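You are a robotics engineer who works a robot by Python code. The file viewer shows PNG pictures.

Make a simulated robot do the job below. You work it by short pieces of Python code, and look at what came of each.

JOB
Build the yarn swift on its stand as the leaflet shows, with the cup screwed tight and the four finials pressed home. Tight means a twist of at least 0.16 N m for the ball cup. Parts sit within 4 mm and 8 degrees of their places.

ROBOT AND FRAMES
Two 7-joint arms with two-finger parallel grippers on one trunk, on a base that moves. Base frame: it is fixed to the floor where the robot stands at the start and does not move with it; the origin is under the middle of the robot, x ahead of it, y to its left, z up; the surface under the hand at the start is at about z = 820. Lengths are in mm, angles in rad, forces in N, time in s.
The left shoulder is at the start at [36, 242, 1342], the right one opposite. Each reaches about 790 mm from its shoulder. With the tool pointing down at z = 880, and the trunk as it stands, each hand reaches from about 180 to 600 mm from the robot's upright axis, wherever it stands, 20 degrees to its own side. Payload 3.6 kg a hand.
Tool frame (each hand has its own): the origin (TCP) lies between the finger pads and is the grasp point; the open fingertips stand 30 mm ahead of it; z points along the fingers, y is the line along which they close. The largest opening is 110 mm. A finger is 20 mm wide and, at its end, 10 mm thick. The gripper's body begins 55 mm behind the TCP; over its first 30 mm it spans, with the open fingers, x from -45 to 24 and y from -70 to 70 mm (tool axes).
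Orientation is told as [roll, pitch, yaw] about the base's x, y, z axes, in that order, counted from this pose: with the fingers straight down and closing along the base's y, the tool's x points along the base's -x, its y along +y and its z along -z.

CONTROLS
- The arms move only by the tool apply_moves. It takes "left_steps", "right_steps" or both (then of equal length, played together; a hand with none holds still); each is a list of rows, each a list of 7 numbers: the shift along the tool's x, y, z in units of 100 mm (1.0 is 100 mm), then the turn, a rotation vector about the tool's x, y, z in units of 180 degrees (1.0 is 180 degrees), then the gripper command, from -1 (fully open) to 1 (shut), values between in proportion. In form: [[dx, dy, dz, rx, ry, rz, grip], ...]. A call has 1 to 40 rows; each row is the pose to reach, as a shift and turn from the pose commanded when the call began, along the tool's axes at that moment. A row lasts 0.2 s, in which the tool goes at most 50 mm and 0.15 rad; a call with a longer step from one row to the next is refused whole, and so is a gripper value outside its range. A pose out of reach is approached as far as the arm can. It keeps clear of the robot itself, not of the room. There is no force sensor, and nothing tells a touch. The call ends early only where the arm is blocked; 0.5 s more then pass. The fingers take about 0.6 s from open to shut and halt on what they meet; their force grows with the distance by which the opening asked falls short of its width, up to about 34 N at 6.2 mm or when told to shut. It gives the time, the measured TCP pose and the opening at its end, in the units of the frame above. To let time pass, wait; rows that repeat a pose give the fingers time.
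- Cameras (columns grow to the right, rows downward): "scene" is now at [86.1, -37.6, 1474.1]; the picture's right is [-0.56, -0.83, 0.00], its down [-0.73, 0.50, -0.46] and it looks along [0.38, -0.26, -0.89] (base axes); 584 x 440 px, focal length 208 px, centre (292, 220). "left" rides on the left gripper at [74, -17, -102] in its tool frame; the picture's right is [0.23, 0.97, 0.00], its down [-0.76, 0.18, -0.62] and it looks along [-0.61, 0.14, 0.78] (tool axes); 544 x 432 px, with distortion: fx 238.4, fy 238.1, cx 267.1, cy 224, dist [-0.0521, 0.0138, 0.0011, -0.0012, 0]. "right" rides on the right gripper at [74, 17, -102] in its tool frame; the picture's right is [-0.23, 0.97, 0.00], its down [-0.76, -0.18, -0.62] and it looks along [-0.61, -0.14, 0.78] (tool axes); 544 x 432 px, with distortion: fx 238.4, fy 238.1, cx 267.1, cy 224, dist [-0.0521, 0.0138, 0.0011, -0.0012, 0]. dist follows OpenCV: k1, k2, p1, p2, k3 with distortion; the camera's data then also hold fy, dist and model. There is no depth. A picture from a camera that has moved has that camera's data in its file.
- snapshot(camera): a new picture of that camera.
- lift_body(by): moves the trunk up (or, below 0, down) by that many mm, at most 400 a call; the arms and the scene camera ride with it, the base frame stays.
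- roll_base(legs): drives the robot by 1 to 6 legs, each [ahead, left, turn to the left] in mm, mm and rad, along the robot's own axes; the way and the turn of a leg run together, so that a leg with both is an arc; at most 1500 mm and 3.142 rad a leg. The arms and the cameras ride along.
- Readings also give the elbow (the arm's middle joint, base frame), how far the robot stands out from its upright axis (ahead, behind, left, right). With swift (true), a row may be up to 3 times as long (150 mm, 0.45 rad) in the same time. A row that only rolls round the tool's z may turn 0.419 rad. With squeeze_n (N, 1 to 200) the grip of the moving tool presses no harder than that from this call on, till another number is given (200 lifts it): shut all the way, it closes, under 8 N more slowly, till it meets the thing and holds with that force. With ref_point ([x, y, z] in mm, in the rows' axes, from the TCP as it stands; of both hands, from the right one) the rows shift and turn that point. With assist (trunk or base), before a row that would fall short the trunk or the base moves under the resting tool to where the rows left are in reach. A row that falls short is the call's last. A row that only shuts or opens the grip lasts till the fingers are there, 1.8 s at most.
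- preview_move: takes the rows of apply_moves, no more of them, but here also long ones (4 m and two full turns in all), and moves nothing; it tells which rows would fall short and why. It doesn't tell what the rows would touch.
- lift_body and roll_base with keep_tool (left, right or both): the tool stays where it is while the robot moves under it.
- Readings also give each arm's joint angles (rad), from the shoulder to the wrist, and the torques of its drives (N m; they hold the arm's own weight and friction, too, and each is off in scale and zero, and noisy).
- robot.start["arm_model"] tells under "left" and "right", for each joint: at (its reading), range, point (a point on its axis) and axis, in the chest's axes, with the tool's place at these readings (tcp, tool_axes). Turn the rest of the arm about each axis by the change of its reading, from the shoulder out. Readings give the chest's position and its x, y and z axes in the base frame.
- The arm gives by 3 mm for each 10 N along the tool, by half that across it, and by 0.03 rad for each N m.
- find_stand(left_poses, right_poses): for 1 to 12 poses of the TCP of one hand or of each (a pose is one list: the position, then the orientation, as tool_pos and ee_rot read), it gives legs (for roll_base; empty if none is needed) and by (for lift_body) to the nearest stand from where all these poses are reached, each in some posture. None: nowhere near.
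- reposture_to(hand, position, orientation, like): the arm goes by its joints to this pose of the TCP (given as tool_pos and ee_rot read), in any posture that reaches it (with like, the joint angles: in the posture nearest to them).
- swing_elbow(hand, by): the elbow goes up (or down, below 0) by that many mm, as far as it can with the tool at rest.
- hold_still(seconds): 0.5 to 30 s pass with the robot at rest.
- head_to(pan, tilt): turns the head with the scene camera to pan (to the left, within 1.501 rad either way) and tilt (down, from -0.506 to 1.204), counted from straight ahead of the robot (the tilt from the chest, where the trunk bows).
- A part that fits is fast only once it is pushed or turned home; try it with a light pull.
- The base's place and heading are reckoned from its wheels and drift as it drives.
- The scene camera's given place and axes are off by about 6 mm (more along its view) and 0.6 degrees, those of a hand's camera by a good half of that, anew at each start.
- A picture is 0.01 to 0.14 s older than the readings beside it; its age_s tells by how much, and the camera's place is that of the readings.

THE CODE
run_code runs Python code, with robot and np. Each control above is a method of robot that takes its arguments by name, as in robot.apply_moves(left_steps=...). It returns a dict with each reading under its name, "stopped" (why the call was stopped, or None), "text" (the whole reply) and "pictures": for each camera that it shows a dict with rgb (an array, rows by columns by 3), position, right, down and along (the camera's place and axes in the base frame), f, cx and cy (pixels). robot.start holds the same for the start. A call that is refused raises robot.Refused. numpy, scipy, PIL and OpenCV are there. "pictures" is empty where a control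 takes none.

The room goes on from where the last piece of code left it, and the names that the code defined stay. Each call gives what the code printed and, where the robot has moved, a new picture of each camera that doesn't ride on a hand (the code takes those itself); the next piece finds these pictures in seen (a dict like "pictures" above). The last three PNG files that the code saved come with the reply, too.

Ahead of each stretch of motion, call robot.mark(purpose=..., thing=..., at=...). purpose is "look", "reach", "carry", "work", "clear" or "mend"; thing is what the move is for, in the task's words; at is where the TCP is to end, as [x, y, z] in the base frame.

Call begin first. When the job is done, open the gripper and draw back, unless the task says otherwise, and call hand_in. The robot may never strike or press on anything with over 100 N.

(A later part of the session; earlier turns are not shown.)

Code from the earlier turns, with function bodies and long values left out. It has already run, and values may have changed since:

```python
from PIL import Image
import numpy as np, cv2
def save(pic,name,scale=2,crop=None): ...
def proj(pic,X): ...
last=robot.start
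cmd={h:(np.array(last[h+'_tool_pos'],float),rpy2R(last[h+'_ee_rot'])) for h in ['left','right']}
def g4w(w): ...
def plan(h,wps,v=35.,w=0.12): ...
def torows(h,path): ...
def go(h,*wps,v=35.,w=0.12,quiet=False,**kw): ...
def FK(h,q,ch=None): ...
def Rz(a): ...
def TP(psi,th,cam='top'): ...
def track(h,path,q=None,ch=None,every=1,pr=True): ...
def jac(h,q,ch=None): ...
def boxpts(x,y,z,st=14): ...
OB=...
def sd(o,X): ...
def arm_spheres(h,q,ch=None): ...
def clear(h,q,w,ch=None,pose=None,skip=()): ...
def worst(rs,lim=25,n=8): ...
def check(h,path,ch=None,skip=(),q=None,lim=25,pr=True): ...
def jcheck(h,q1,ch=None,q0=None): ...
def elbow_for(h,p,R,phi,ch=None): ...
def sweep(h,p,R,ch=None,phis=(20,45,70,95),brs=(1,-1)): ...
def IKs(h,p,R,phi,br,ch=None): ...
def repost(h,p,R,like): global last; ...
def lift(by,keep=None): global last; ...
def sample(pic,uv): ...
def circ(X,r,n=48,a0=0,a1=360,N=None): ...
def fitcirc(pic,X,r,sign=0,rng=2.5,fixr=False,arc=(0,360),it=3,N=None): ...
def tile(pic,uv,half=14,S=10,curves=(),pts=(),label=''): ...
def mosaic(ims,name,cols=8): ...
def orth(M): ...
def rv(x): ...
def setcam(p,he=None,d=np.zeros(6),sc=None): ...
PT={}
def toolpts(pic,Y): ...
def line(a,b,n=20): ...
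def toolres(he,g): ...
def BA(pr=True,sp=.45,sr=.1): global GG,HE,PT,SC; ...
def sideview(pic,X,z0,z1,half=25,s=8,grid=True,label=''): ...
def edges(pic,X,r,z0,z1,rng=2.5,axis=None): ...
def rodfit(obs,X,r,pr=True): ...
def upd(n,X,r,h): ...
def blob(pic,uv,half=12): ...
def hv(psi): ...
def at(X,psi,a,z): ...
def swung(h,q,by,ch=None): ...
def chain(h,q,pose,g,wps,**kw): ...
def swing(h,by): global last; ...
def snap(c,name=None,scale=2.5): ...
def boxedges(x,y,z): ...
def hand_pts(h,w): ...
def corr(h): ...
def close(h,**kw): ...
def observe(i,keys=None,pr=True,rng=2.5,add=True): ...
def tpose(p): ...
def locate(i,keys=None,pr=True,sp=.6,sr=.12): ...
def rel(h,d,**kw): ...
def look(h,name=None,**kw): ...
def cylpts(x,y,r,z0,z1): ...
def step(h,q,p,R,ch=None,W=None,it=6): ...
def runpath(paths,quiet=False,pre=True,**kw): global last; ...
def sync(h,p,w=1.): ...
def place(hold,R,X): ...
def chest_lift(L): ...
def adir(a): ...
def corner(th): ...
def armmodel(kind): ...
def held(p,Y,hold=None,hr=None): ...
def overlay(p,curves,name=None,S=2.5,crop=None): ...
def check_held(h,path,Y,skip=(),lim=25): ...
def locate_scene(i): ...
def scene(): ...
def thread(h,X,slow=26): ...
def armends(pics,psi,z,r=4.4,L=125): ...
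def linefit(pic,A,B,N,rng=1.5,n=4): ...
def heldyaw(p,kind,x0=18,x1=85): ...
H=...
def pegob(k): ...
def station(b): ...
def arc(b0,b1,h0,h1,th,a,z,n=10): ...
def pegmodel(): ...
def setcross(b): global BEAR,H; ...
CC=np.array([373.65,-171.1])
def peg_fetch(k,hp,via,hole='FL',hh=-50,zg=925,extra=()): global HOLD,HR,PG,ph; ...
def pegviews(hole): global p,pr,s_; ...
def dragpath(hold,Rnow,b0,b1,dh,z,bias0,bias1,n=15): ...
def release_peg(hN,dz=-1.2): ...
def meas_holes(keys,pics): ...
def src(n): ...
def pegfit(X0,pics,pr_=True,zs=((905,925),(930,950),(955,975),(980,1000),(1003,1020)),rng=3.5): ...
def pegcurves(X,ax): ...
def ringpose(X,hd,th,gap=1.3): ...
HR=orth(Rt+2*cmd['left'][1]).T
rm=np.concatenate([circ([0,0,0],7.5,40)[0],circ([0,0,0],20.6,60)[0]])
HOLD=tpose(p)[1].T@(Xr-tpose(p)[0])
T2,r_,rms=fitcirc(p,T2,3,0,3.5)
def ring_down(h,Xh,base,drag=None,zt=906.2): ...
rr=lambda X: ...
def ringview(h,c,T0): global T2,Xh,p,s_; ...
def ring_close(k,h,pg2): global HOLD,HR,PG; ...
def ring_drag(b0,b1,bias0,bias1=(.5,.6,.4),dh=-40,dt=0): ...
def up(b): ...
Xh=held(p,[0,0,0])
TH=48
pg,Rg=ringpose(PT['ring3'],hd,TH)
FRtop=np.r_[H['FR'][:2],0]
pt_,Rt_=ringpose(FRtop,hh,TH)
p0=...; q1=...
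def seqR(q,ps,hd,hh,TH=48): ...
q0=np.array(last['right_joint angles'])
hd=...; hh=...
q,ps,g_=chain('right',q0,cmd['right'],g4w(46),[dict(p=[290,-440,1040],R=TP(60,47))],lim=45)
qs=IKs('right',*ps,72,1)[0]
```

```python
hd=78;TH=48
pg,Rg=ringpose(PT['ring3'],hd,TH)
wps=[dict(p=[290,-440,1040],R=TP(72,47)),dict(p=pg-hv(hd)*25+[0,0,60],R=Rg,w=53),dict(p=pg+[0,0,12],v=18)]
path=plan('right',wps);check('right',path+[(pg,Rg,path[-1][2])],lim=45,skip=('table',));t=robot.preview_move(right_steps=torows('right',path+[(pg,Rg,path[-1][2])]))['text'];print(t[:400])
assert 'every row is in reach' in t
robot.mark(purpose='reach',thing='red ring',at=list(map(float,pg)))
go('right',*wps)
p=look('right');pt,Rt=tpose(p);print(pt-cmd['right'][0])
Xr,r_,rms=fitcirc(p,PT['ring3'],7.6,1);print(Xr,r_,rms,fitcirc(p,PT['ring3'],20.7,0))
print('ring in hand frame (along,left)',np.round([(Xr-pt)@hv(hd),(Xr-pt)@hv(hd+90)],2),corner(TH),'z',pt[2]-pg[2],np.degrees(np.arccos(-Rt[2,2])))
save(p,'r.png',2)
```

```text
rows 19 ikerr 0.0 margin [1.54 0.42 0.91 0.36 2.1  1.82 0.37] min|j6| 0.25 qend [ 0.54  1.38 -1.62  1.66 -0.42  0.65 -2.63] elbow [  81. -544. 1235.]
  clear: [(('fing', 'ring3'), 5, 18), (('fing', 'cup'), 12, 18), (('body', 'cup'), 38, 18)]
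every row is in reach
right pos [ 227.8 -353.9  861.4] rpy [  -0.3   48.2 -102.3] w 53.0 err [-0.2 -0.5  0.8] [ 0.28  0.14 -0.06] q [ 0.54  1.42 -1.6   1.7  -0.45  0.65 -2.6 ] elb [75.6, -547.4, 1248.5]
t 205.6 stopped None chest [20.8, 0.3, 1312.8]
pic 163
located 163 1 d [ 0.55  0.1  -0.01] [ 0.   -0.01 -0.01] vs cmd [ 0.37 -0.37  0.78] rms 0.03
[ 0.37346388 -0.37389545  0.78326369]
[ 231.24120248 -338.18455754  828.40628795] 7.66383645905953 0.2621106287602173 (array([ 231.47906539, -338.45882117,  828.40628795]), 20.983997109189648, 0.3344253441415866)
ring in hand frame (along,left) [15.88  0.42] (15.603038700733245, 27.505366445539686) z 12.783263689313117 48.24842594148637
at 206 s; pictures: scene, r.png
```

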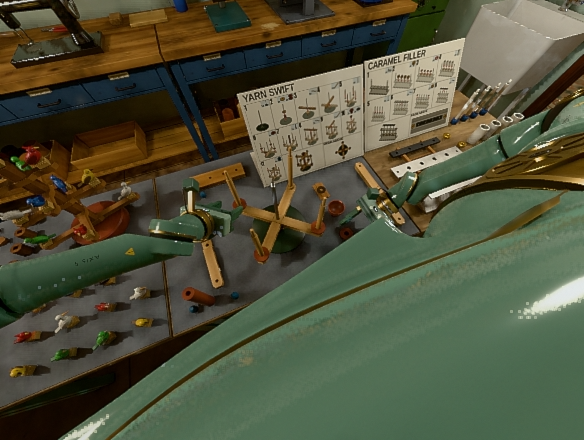

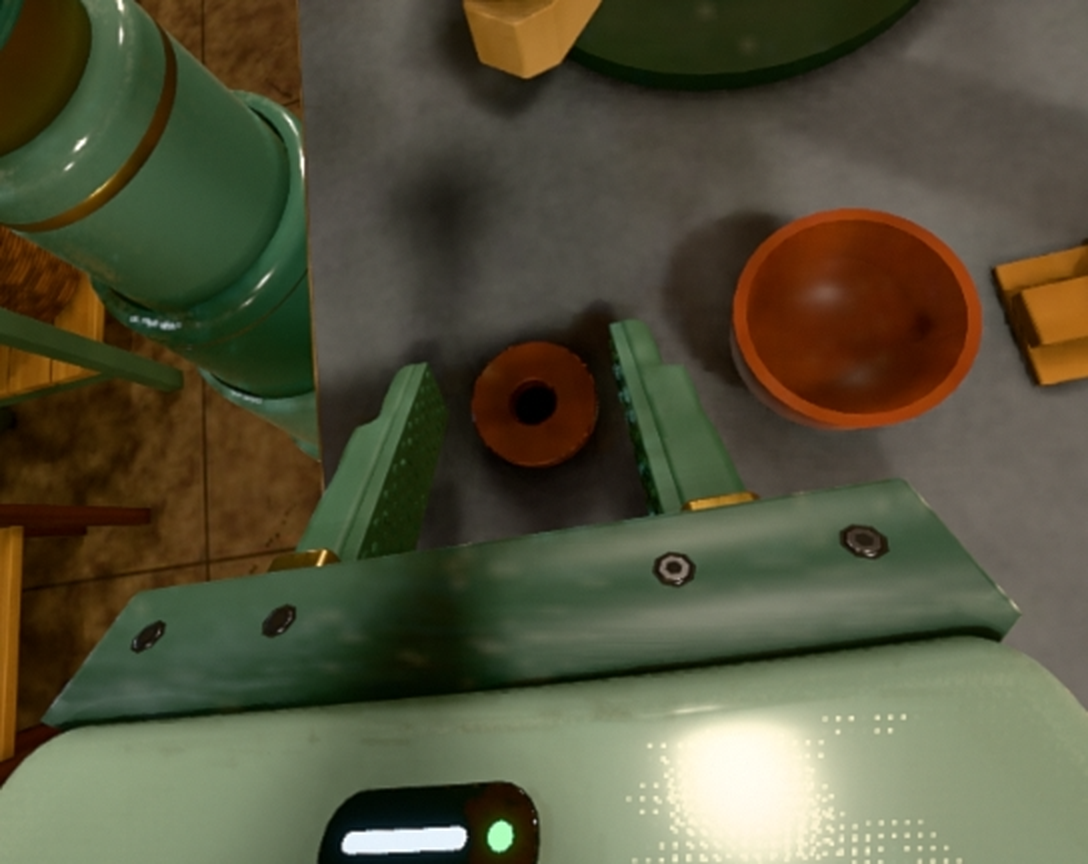

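```python
pg2=pg+hv(hd)*.3+hv(hd+90)*.4+[0,0,-.6]
ring_close('ring3','right',pg2)
H['FR']=np.r_[CC[:2],885.6]+hv(-52.4)*125;H['NL']=np.r_[CC[:2],885.6]+hv(127.6)*125
PTOP=np.r_[H['FR'][:2],1053.6]
hh=65;Rh=Rz(hh-hd)@cmd['right'][1];ph=place(HOLD,Rh,PTOP+[0,0,8.5+6])-[.4,-.4,.5]
wps=[dict(p=pg2+[0,-3,24],v=12),dict(p=[262,-385,950]),dict(p=[395,-330,1085],R=Rh),dict(p=ph+[-12,-12,14],v=30),dict(p=ph,v=10)]
path=plan('right',wps);check('right',path,lim=25,skip=('table',));check_held('right',path,np.r_[circ([0,0,0],21)[0],circ([0,0,-9],21)[0]]@HR.T+HOLD,lim=35)
robot.mark(purpose='carry',thing='red ring',at=list(map(float,place(HOLD,Rh,np.r_[PTOP[:2],906.3]))))
go('right',*wps)
c=up(-52.4);ringview('right',c,PTOP)
```

```text
right pos [ 226.9 -352.8  848.8] rpy [  -0.3   48.2 -102.3] w 40.3 err [-0.7  0.2  0.8] [ 0.29  0.17 -0.02] q [ 0.52  1.38 -1.6   1.66 -0.43  0.66 -2.62] elb [79.6, -542.4, 1232.4]
t 207.6 stopped None chest [20.9, 0.4, 1312.8]
pic 164
located 164 0 d [0. 0. 0.] [0. 0. 0.] vs cmd [-0.75  0.25  0.79] rms None
[ 230.21 -337.98  828.41] 7.561881365546559 0.2959875479123132 [ 230.25 -338.8   828.41] 21.116951187429166 0.4095646377913043
HOLD [-5.36532661  0.33859411 24.61100646]
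  rows 17 ikerr 0.0 margin [1.67 0.93 0.98 0.54 1.46 1.93 0.4 ] min|j6| 0.65 qend [ 0.97  1.33 -1.13  1.91 -1.41  0.91 -1.11] elbow [ 127. -538. 1261.]
  clear: [(('fing', 'PFR'), 6, 16)]
  clear: [(('held', 'table'), 7, 0), (('held', 'PFR'), 11, 15), (('held', 'cup'), 23, 3)]
right pos [ 442.8 -282.2 1088.8] rpy [  -0.2   48.1 -114.6] w 40.3 err [-0.2  0.7  0.7] [0.11 0.07 0.48] q [ 1.04  1.34 -1.21  1.91 -1.38  0.89 -1.12] elb [130.5, -538.4, 1267.8]
t 211.5 stopped None chest [20.9, 0.4, 1313.3]
pic 165
located 165 4 d [ 0.64 -0.66  0.9 ] [ 0.12 -0.08 -0.14] vs cmd [0.44 0.05 1.65] rms 0.25
pic 166
scene 166 7 [ 0.  -0.   0.1]
ring [ 449.88 -269.56 1069.3 ] fit [ 449.85 -269.92 1069.3 ] 20.96 0.33 top [ 449.06 -269.62 1053.6 ] 2.84 0.31
at 211 s; pictures: scene, g.png, m.png
```

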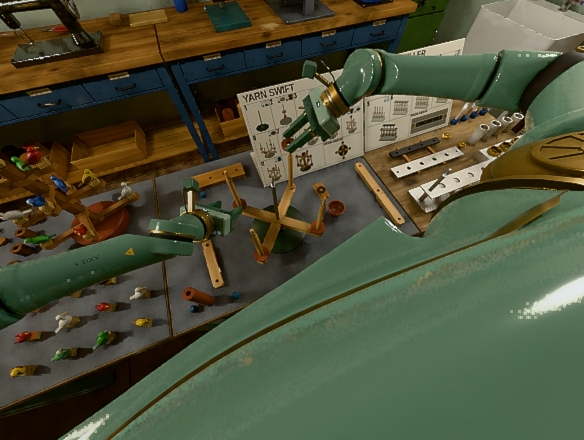

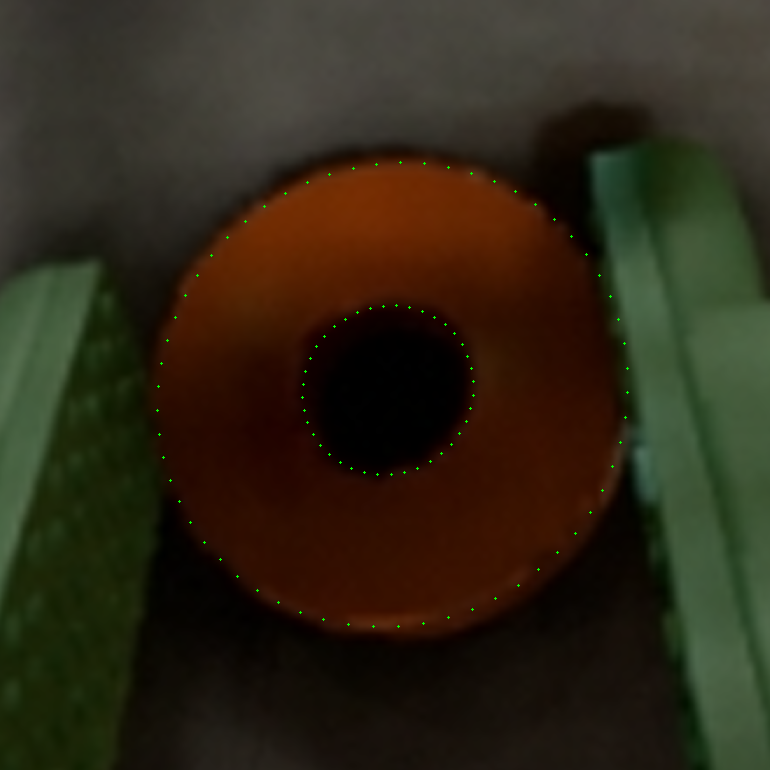

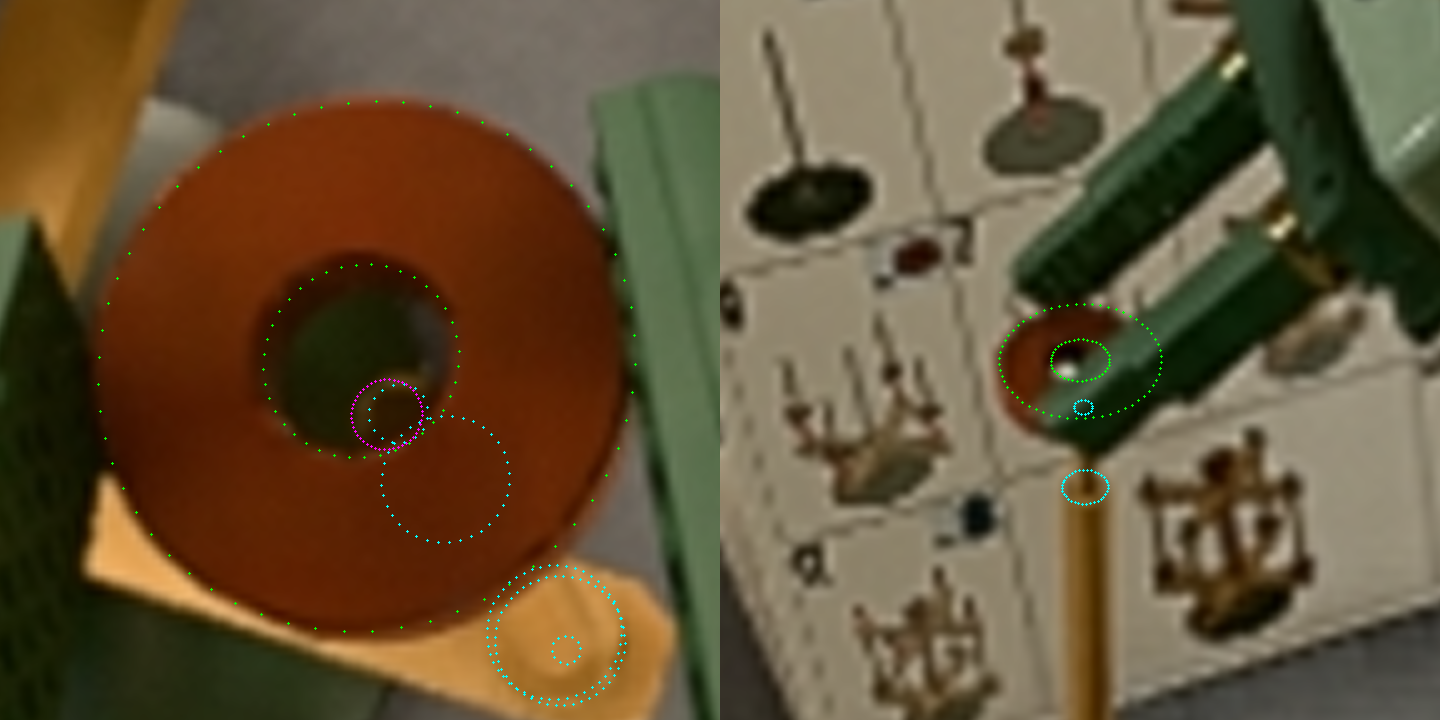

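```python
dz=1025.6+3+8.5-Xh[2]+.6
go('right',rel('right',[0,-.3,dz],v=10));ringview('right',c,PTOP)
```

```text
right pos [ 442.5 -282.7 1056.5] rpy [  -0.1   48.4 -114.8] w 40.3 err [-0.5  0.5  0. ] [ 0.34 -0.12  0.28] q [ 0.97  1.31 -1.22  1.87 -1.36  0.83 -1.17] elb [132.0, -531.9, 1257.8]
t 212.6 stopped None chest [20.9, 0.3, 1313.2]
pic 167
located 167 3 d [-0.12 -0.65  0.16] [-0.06  0.05  0.03] vs cmd [-0.62 -0.14  0.21] rms 0.16
pic 168
scene 168 7 [-0.3 -0.2  0.2]
ring [ 448.85 -270.04 1036.27] fit [ 448.63 -270.25 1036.27] 21.12 0.54 top [ 449.84 -269.92 1053.6 ] 3.0 0.16
at 213 s; pictures: scene, m.png
```

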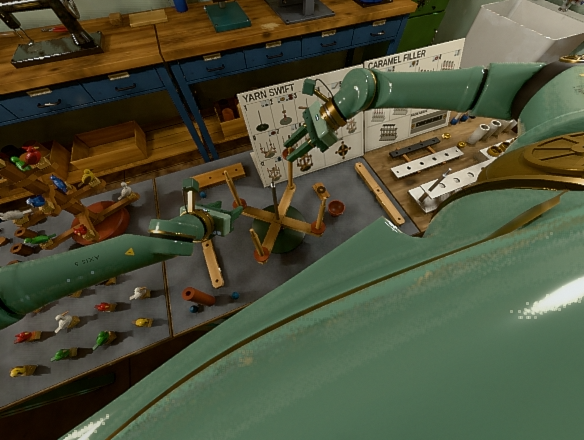

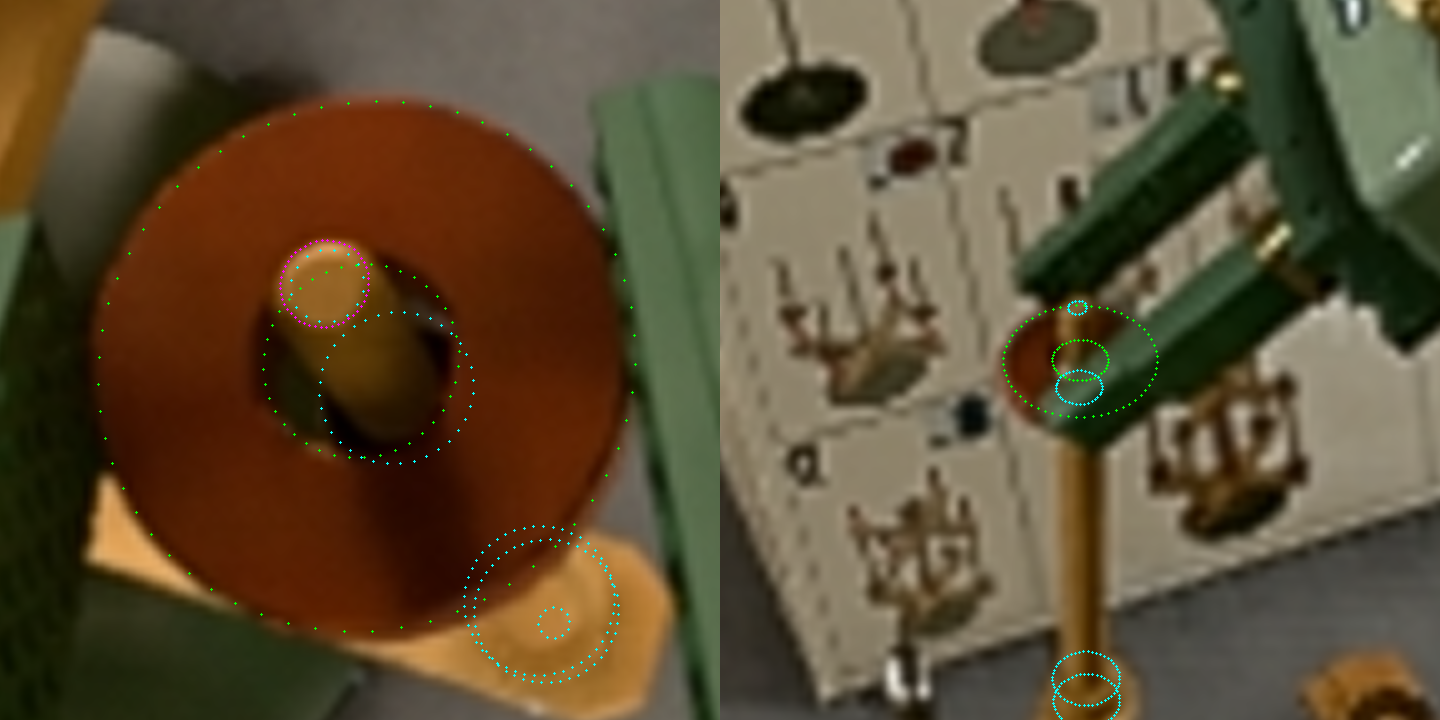

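```python
Xb0,r20,_=fitcirc(p,Xh,20.9,0);HOLD=HOLD+tpose(p)[1].T@np.array([-.4,0,0])
go('right',rel('right',[1.3,0,-.5]),rel('right',[1.3,0,-15],v=4));ringview('right',c,T2)
```

```text
right pos [ 444.8 -283.3 1041.6] rpy [  -0.1   48.4 -114.8] w 40.3 err [ 0.5 -0.1  0.1] [ 0.34 -0.12  0.28] q [ 0.95  1.29 -1.23  1.84 -1.35  0.81 -1.2 ] elb [133.4, -533.7, 1247.2]
t 213.8 stopped None chest [20.9, 0.4, 1313.2]
pic 169
located 169 3 d [-0.17 -0.35  0.27] [0.02 0.04 0.05] vs cmd [ 0.34 -0.43  0.41] rms 0.1
pic 170
scene 170 7 [-0.2 -0.2  0.1]
ring [ 450.7 -270.3 1021.5] fit [ 450.7  -270.57 1021.5 ] 21.23 0.46 top [ 450.75 -269.99 1053.6 ] 2.9 0.23
at 214 s; pictures: scene, m.png
```

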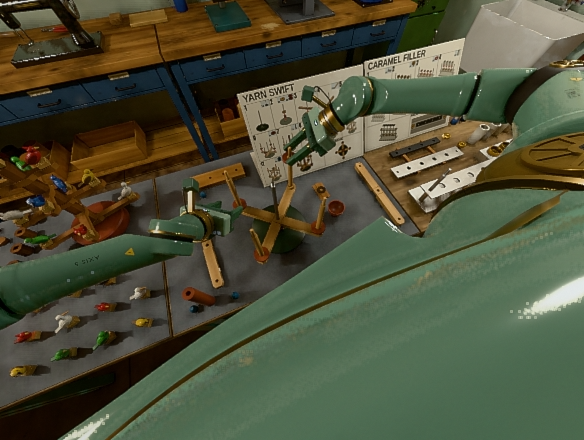

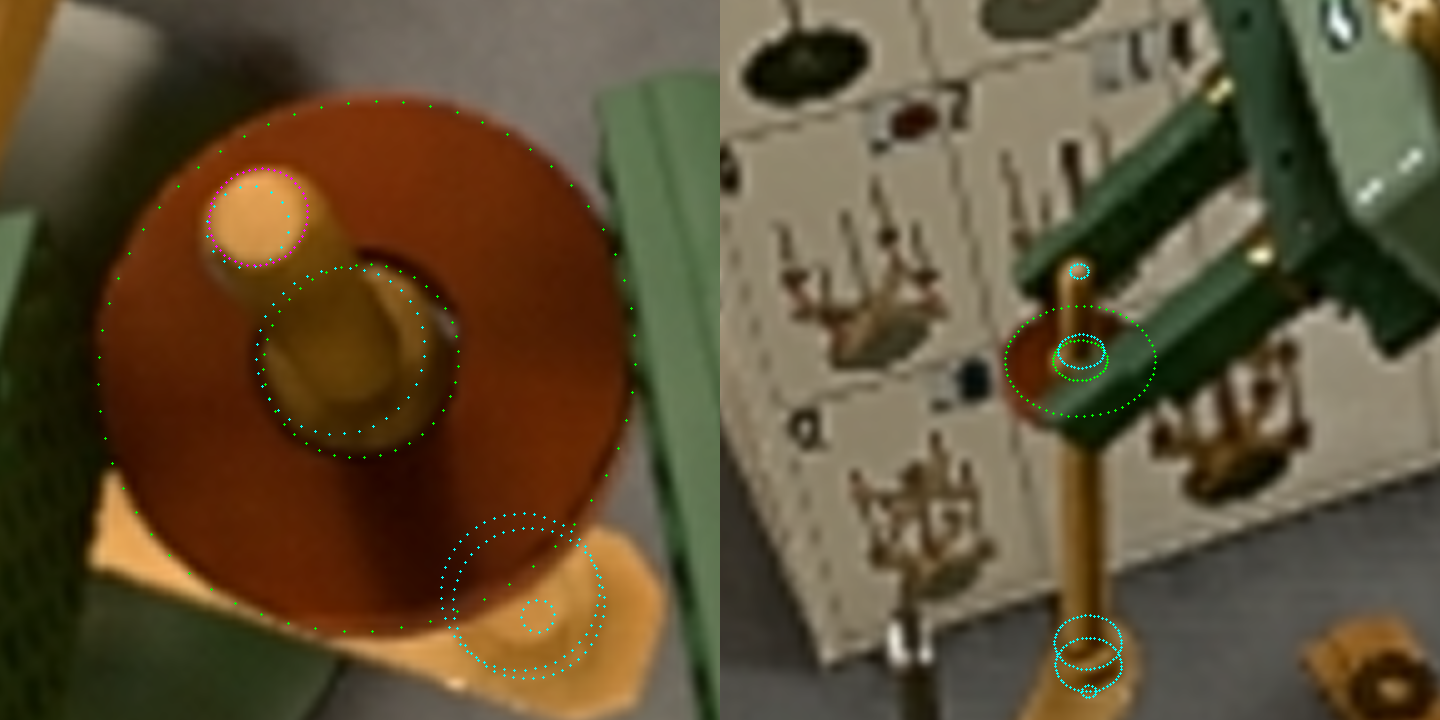

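```python
Rn=cmd['right'][1];base=np.r_[H['FR'][:2],0]+[.2,0,0];b_=np.array([.2,-.3,.5])
wps=[dict(p=place(HOLD,Rn,base+[0,0,916])-b_,v=22),dict(p=place(HOLD,Rn,base+[0,0,906.5])-b_,v=4)]
print(cmd['right'][0],wps[-1]['p']);check('right',plan('right',wps),skip=('PFR','LA','LB'),lim=40)
go('right',*wps)
p=look('right');Xh=held(p,[0,0,0]);print(Xh,fitcirc(p,Xh,21,0))
assert Xh[2]<908
pb=np.array([398,-378,1055.])
wps=[dict(w=53,n=3),dict(p=cmd['right'][0]-hv(65)*42+[0,0,42],v=22),dict(p=pb,R=TP(68,58))]
check('right',plan('right',wps)[3:],lim=40)
robot.mark(purpose='clear',thing='red ring',at=list(map(float,pb)))
go('right',*wps)
OB['RFR']=('cyl',H['FR'][0],H['FR'][1],21,897,907)
pr=look('right');pa=look('left');s_=scene()
mosaic([tile(p,proj(p,Xh),60,4.5,[held(p,rm)]),tile(pr,(272,216),216,1.25,[rr(H['FR'])]),tile(pa,(272,216),216,1.25,[rr(H['FL']),rr(H['FR'])])],'m.png',3)
```

```text
[ 444.29902414 -283.21532435 1041.451964  ] [ 443.79901806 -283.01748503  926.45475547]
  rows 8 ikerr 0.0 margin [1.9  1.3  1.31 0.71 1.53 2.09 1.53] min|j6| 0.67 qend [ 0.75  1.12 -1.25  1.59 -1.21  0.67 -1.47] elbow [ 150. -509. 1193.]
  clear: []
right pos [ 443.7 -282.3  928.6] rpy [  -0.1   48.4 -114.8] w 38.9 err [-0.1  0.7  2.1] [ 0.34 -0.12  0.28] q [ 0.74  1.12 -1.23  1.59 -1.22  0.68 -1.47] elb [151.7, -508.1, 1192.0]
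t 215.8 stopped None chest [20.9, 0.4, 1313.2]
pic 171
located 171 1 d [-0.16 -0.25 -0.36] [-0.11 -0.02  0.06] vs cmd [-0.26  0.47  1.78] rms 0.04
[ 449.63287837 -269.24722429  907.85061074] (array([ 450.3021173 , -269.21590525,  907.85061074]), 20.88375119940862, 0.38604689584579605)
  rows 7 ikerr 0.0 margin [1.81 1.06 1.35 0.81 1.66 1.85 1.03] min|j6| 0.7 qend [ 0.66  1.5  -1.05  1.69 -0.77  1.01 -1.97] elbow [  78. -551. 1282.]
  clear: [(('fing', 'PFR'), 18, 0), (('fing', 'LA'), 27, 0), (('cam', 'PFR'), 31, 0)]
right pos [ 398.3 -378.5 1056.7] rpy [   0.    58.  -111.8] w 53.1 err [ 0.3 -0.5  1.7] [-0.02  0.01  0.22] q [ 0.64  1.5  -1.03  1.7  -0.77  1.01 -1.97] elb [77.0, -550.9, 1280.2]
t 218.7 stopped None chest [20.8, 0.4, 1313.2]
pic 172
located 172 4 d [ 0.26 -0.37  0.2 ] [ 0.03 -0.04 -0.09] vs cmd [ 0.56 -0.87  1.9 ] rms 0.12
pic 173
located 173 4 d [-0.39  0.24 -0.08] [-0.06  0.04 -0.07] vs cmd [0.45 0.91 0.8 ] rms 0.05
pic 174
scene 174 7 [-0.3 -0.2  0. ]
at 220 s; pictures: scene, m.png
```

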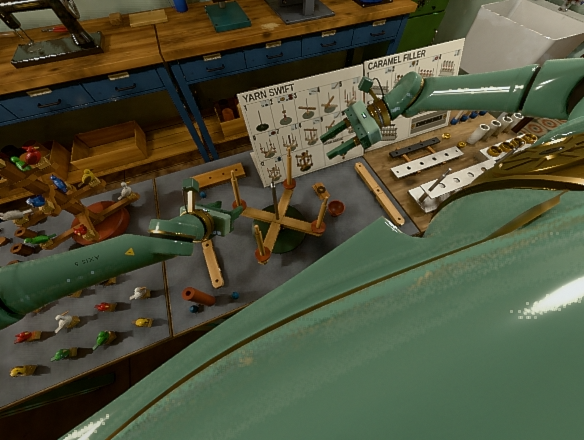

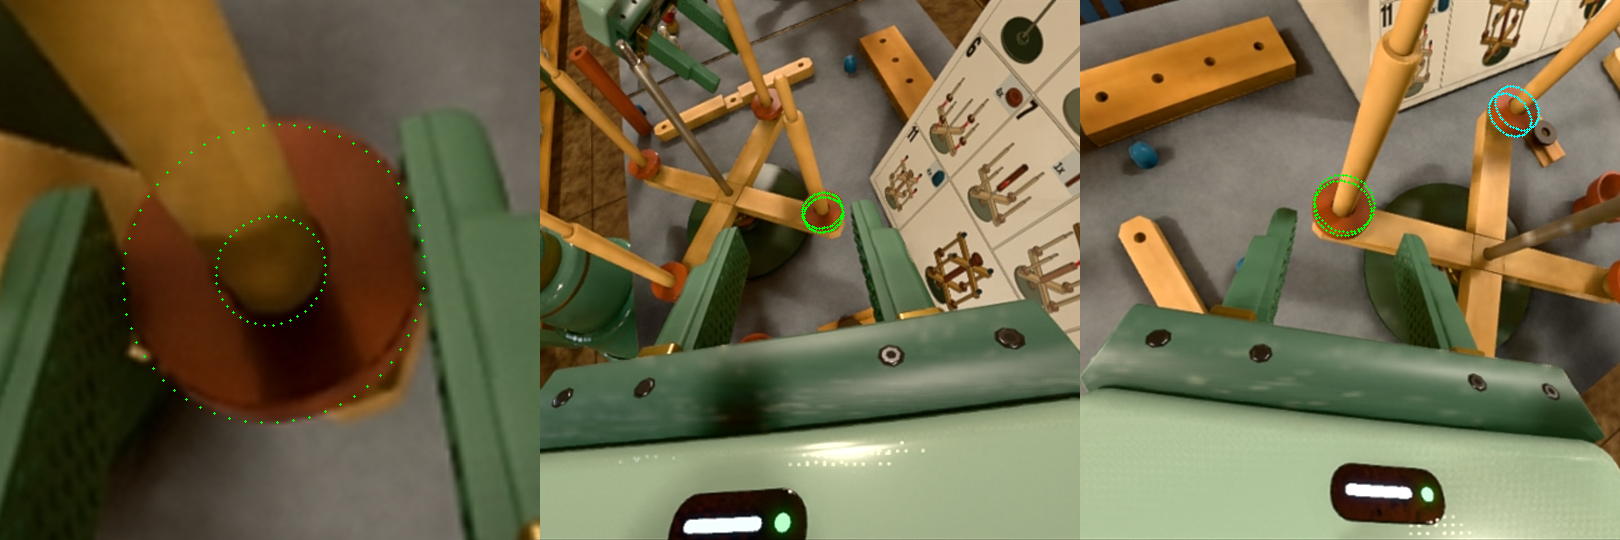

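```python
ts=[]
for k in ('FR','FL','NL','NR'):
    Xk=H[k]+[0,0,18]
    for q_,hf in ((pr,28),(pa,36),(s_,12)):
        ts.append(tile(q_,proj(q_,Xk),hf,200/hf,[rr(H[k])],label=k))
mosaic([ts[i] for i in (0,3,6,9,1,4,7,10,2,5,8,11)],'m.png',4)
```

```text
at 220 s; pictures: m.png
```

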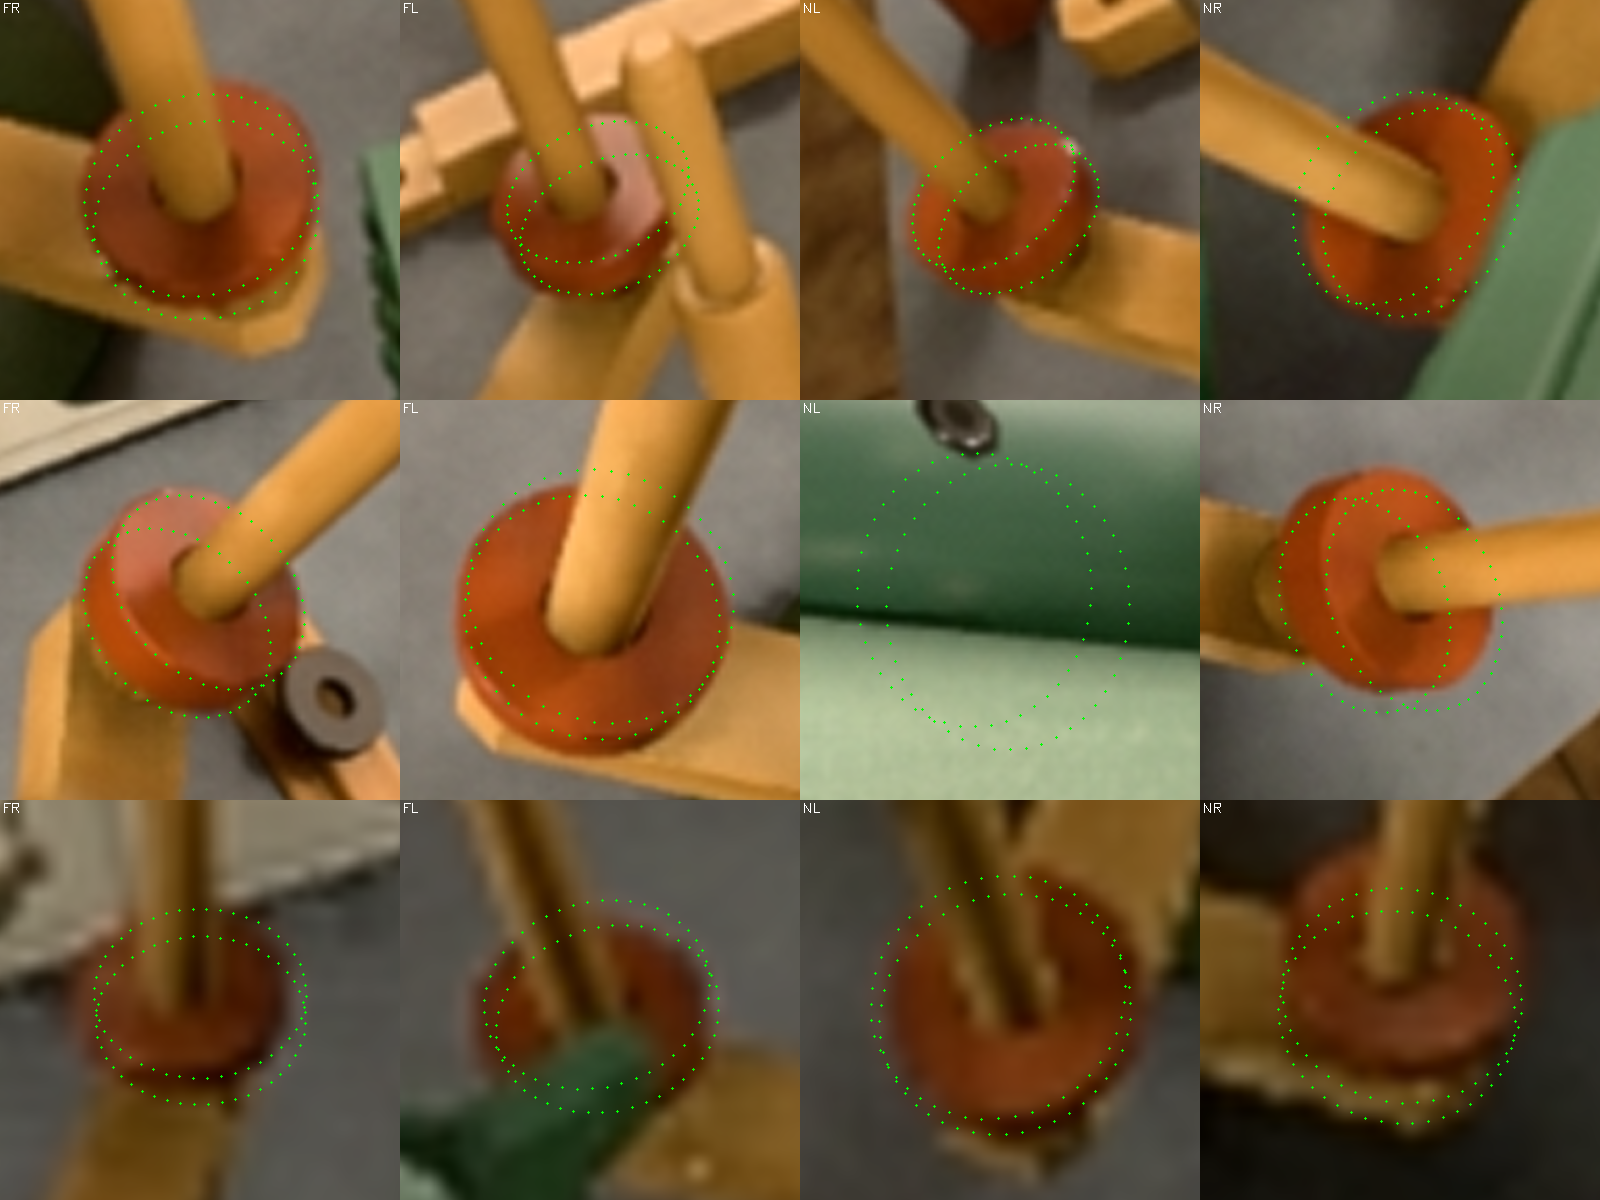

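```python
pr2=look('right');pa2=look('left');s2=scene()
def ringfit(b,pics):
    X0=np.r_[CC[:2],906.1]+hv(b)*125;ob=[]
    for q_ in pics:
        uv=proj(q_,X0)
        if not(15<uv[0]<q_['rgb'].shape[1]-15 and 15<uv[1]<400): continue
        X,r2,rms=fitcirc(q_,X0,21,0,2.5);print('   ',np.round(X,1),round(r2,2),round(rms,2),'b',np.round(np.degrees(np.arctan2(*(X[:2]-CC)[::-1])),2),'r',np.round(np.linalg.norm(X[:2]-CC),1))
for b in (-50.4,38.6,129.6,218.6):
    print(b);ringfit(b,[pr,pr2,pa,pa2,s_,s2])
ts=[]
for q_,hf in ((pr2,28),(pa2,36)):
  for b in (-50.4,38.6,129.6,218.6):
    X0=np.r_[CC[:2],885.6]+hv(b)*125
    ts.append(tile(q_,proj(q_,X0+[0,0,18]),hf,200/hf,[rr(X0)]))
mosaic(ts,'m.png',4)
```

```text
pic 175
located 175 4 d [ 0.2  -0.31  0.13] [ 0.01 -0.03 -0.07] vs cmd [ 0.5  -0.81  1.83] rms 0.1
pic 176
located 176 4 d [-0.45  0.19 -0.03] [-0.05  0.06 -0.06] vs cmd [0.39 0.87 0.84] rms 0.06
pic 177
scene 177 7 [-0.4 -0.2  0.1]
-50.4
    [ 450.9 -268.4  906.1] 21.58 0.18 b -51.54 r 124.2
    [ 455.4 -270.2  906.1] 21.85 0.52 b -50.49 r 128.5
    [ 451.2 -271.2  906.1] 20.48 0.33 b -52.25 r 126.6
    [ 453.9 -265.7  906.1] 20.57 0.32 b -49.69 r 124.0
    [ 450.9 -265.7  906.1] 22.05 0.21 b -50.74 r 122.1
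    [ 452.2 -263.4  906.1] 23.35 0.31 b -49.6 r 121.2
38.6
    [469.8 -95.5 906.1] 20.27 0.44 b 38.18 r 122.4
    [474.7 -93.7 906.1] 21.5 0.51 b 37.43 r 127.3
    [471.9 -92.5 906.1] 21.54 0.35 b 38.65 r 125.8
    [469.9 -88.8 906.1] 21.0 0.23 b 40.54 r 126.7
    [468.  -92.3 906.1] 22.39 0.38 b 39.88 r 123.0
    [467.8 -92.7 906.1] 22.37 0.37 b 39.81 r 122.5
129.6
    [295.8 -72.9 906.1] 21.71 0.31 b 128.39 r 125.3
    [291.6 -76.9 906.1] 22.58 0.35 b 131.06 r 124.9
    [295.5 -75.  906.1] 21.89 0.45 b 129.14 r 123.9
    [295.3 -75.3 906.1] 21.53 0.46 b 129.27 r 123.7
    [294.8 -74.1 906.1] 21.45 0.29 b 129.11 r 125.0
    [291.5 -77.  906.1] 21.68 0.28 b 131.11 r 124.9
218.6
    [ 275.9 -248.9  906.1] 21.25 0.3 b -141.49 r 124.9
    [ 277.4 -247.   906.1] 21.46 0.43 b -141.75 r 122.6
    [ 276.8 -247.5  906.1] 20.54 0.23 b -141.72 r 123.4
    [ 275.9 -251.6  906.1] 20.86 0.42 b -140.53 r 126.7
    [ 279.7 -250.9  906.1] 21.14 0.15 b -139.65 r 123.3
    [ 278.2 -250.6  906.1] 21.33 0.19 b -140.21 r 124.2
at 223 s; pictures: m.png
```

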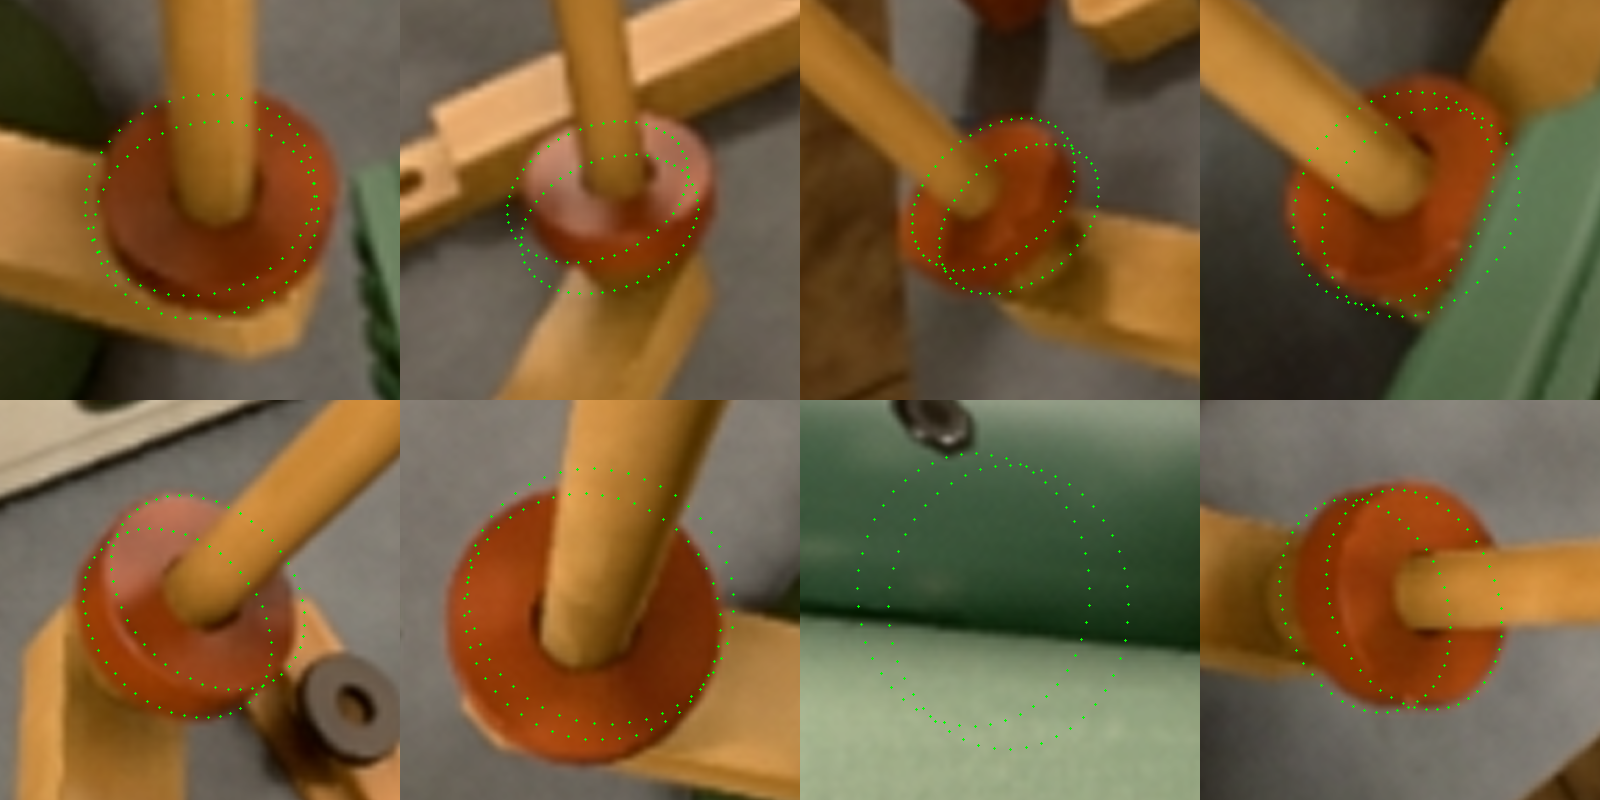

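```python
ser=[]
for i in range(4):
    r=robot.snapshot(camera='right');q_=snap('right');ser.append(q_)
ims=[np.asarray(q_['rgb']).astype(np.uint8)[0:330,0:400] for q_ in [pr,pr2]+ser]
ims=[cv2.resize(i,None,fx=1.6,fy=1.6,interpolation=cv2.INTER_CUBIC) for i in ims]
mosaic(ims,'m.png',3)
src('snap');src('_snap')
```

```text
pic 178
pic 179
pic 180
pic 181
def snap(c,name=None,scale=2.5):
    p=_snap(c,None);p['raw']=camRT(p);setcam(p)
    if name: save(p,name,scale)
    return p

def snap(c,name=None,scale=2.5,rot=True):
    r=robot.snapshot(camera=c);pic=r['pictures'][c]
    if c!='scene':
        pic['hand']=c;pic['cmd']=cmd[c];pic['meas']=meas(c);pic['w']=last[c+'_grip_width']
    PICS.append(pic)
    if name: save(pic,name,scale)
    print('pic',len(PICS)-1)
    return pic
at 227 s; pictures: m.png
```

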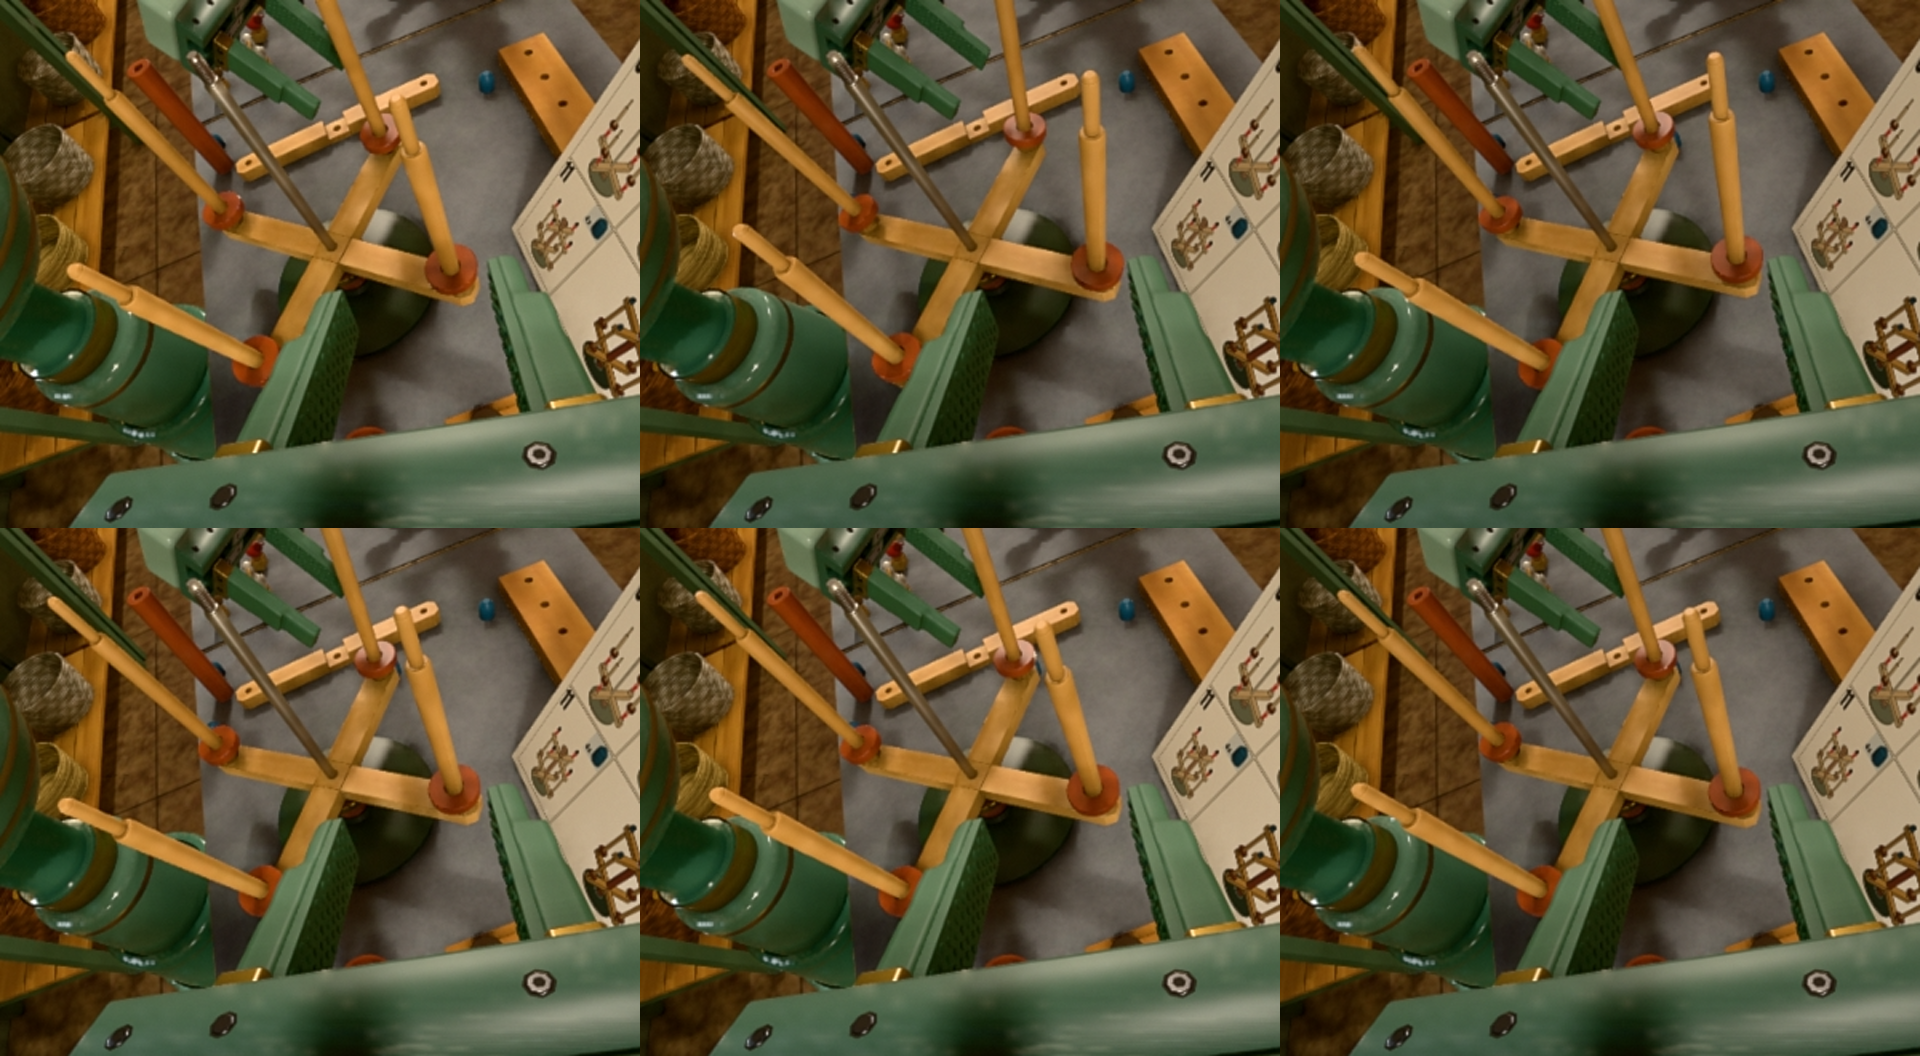

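```python
ser=[];tt=[]
for i in range(9):
    r=robot.snapshot(camera='right');ser.append(r['pictures']['right']);tt.append(r.get('clock'))
print(tt,[k for k in r if k!='pictures'])
ims=[np.asarray(q_['rgb']).astype(np.uint8)[0:280,0:330] for q_ in ser]
ims=[cv2.resize(i,None,fx=1.6,fy=1.6,interpolation=cv2.INTER_CUBIC) for i in ims]
mosaic(ims,'m.png',3)
A=np.array([np.asarray(q_['rgb']).astype(float) for q_ in ser]);Image.fromarray(cv2.resize(A.mean(0).astype(np.uint8),None,fx=2,fy=2,interpolation=cv2.INTER_CUBIC)).save('g.png')
```

```text
[None, None, None, None, None, None, None, None, None] ['stopped', 'text', 'taken']
at 231 s; pictures: m.png, g.png
```

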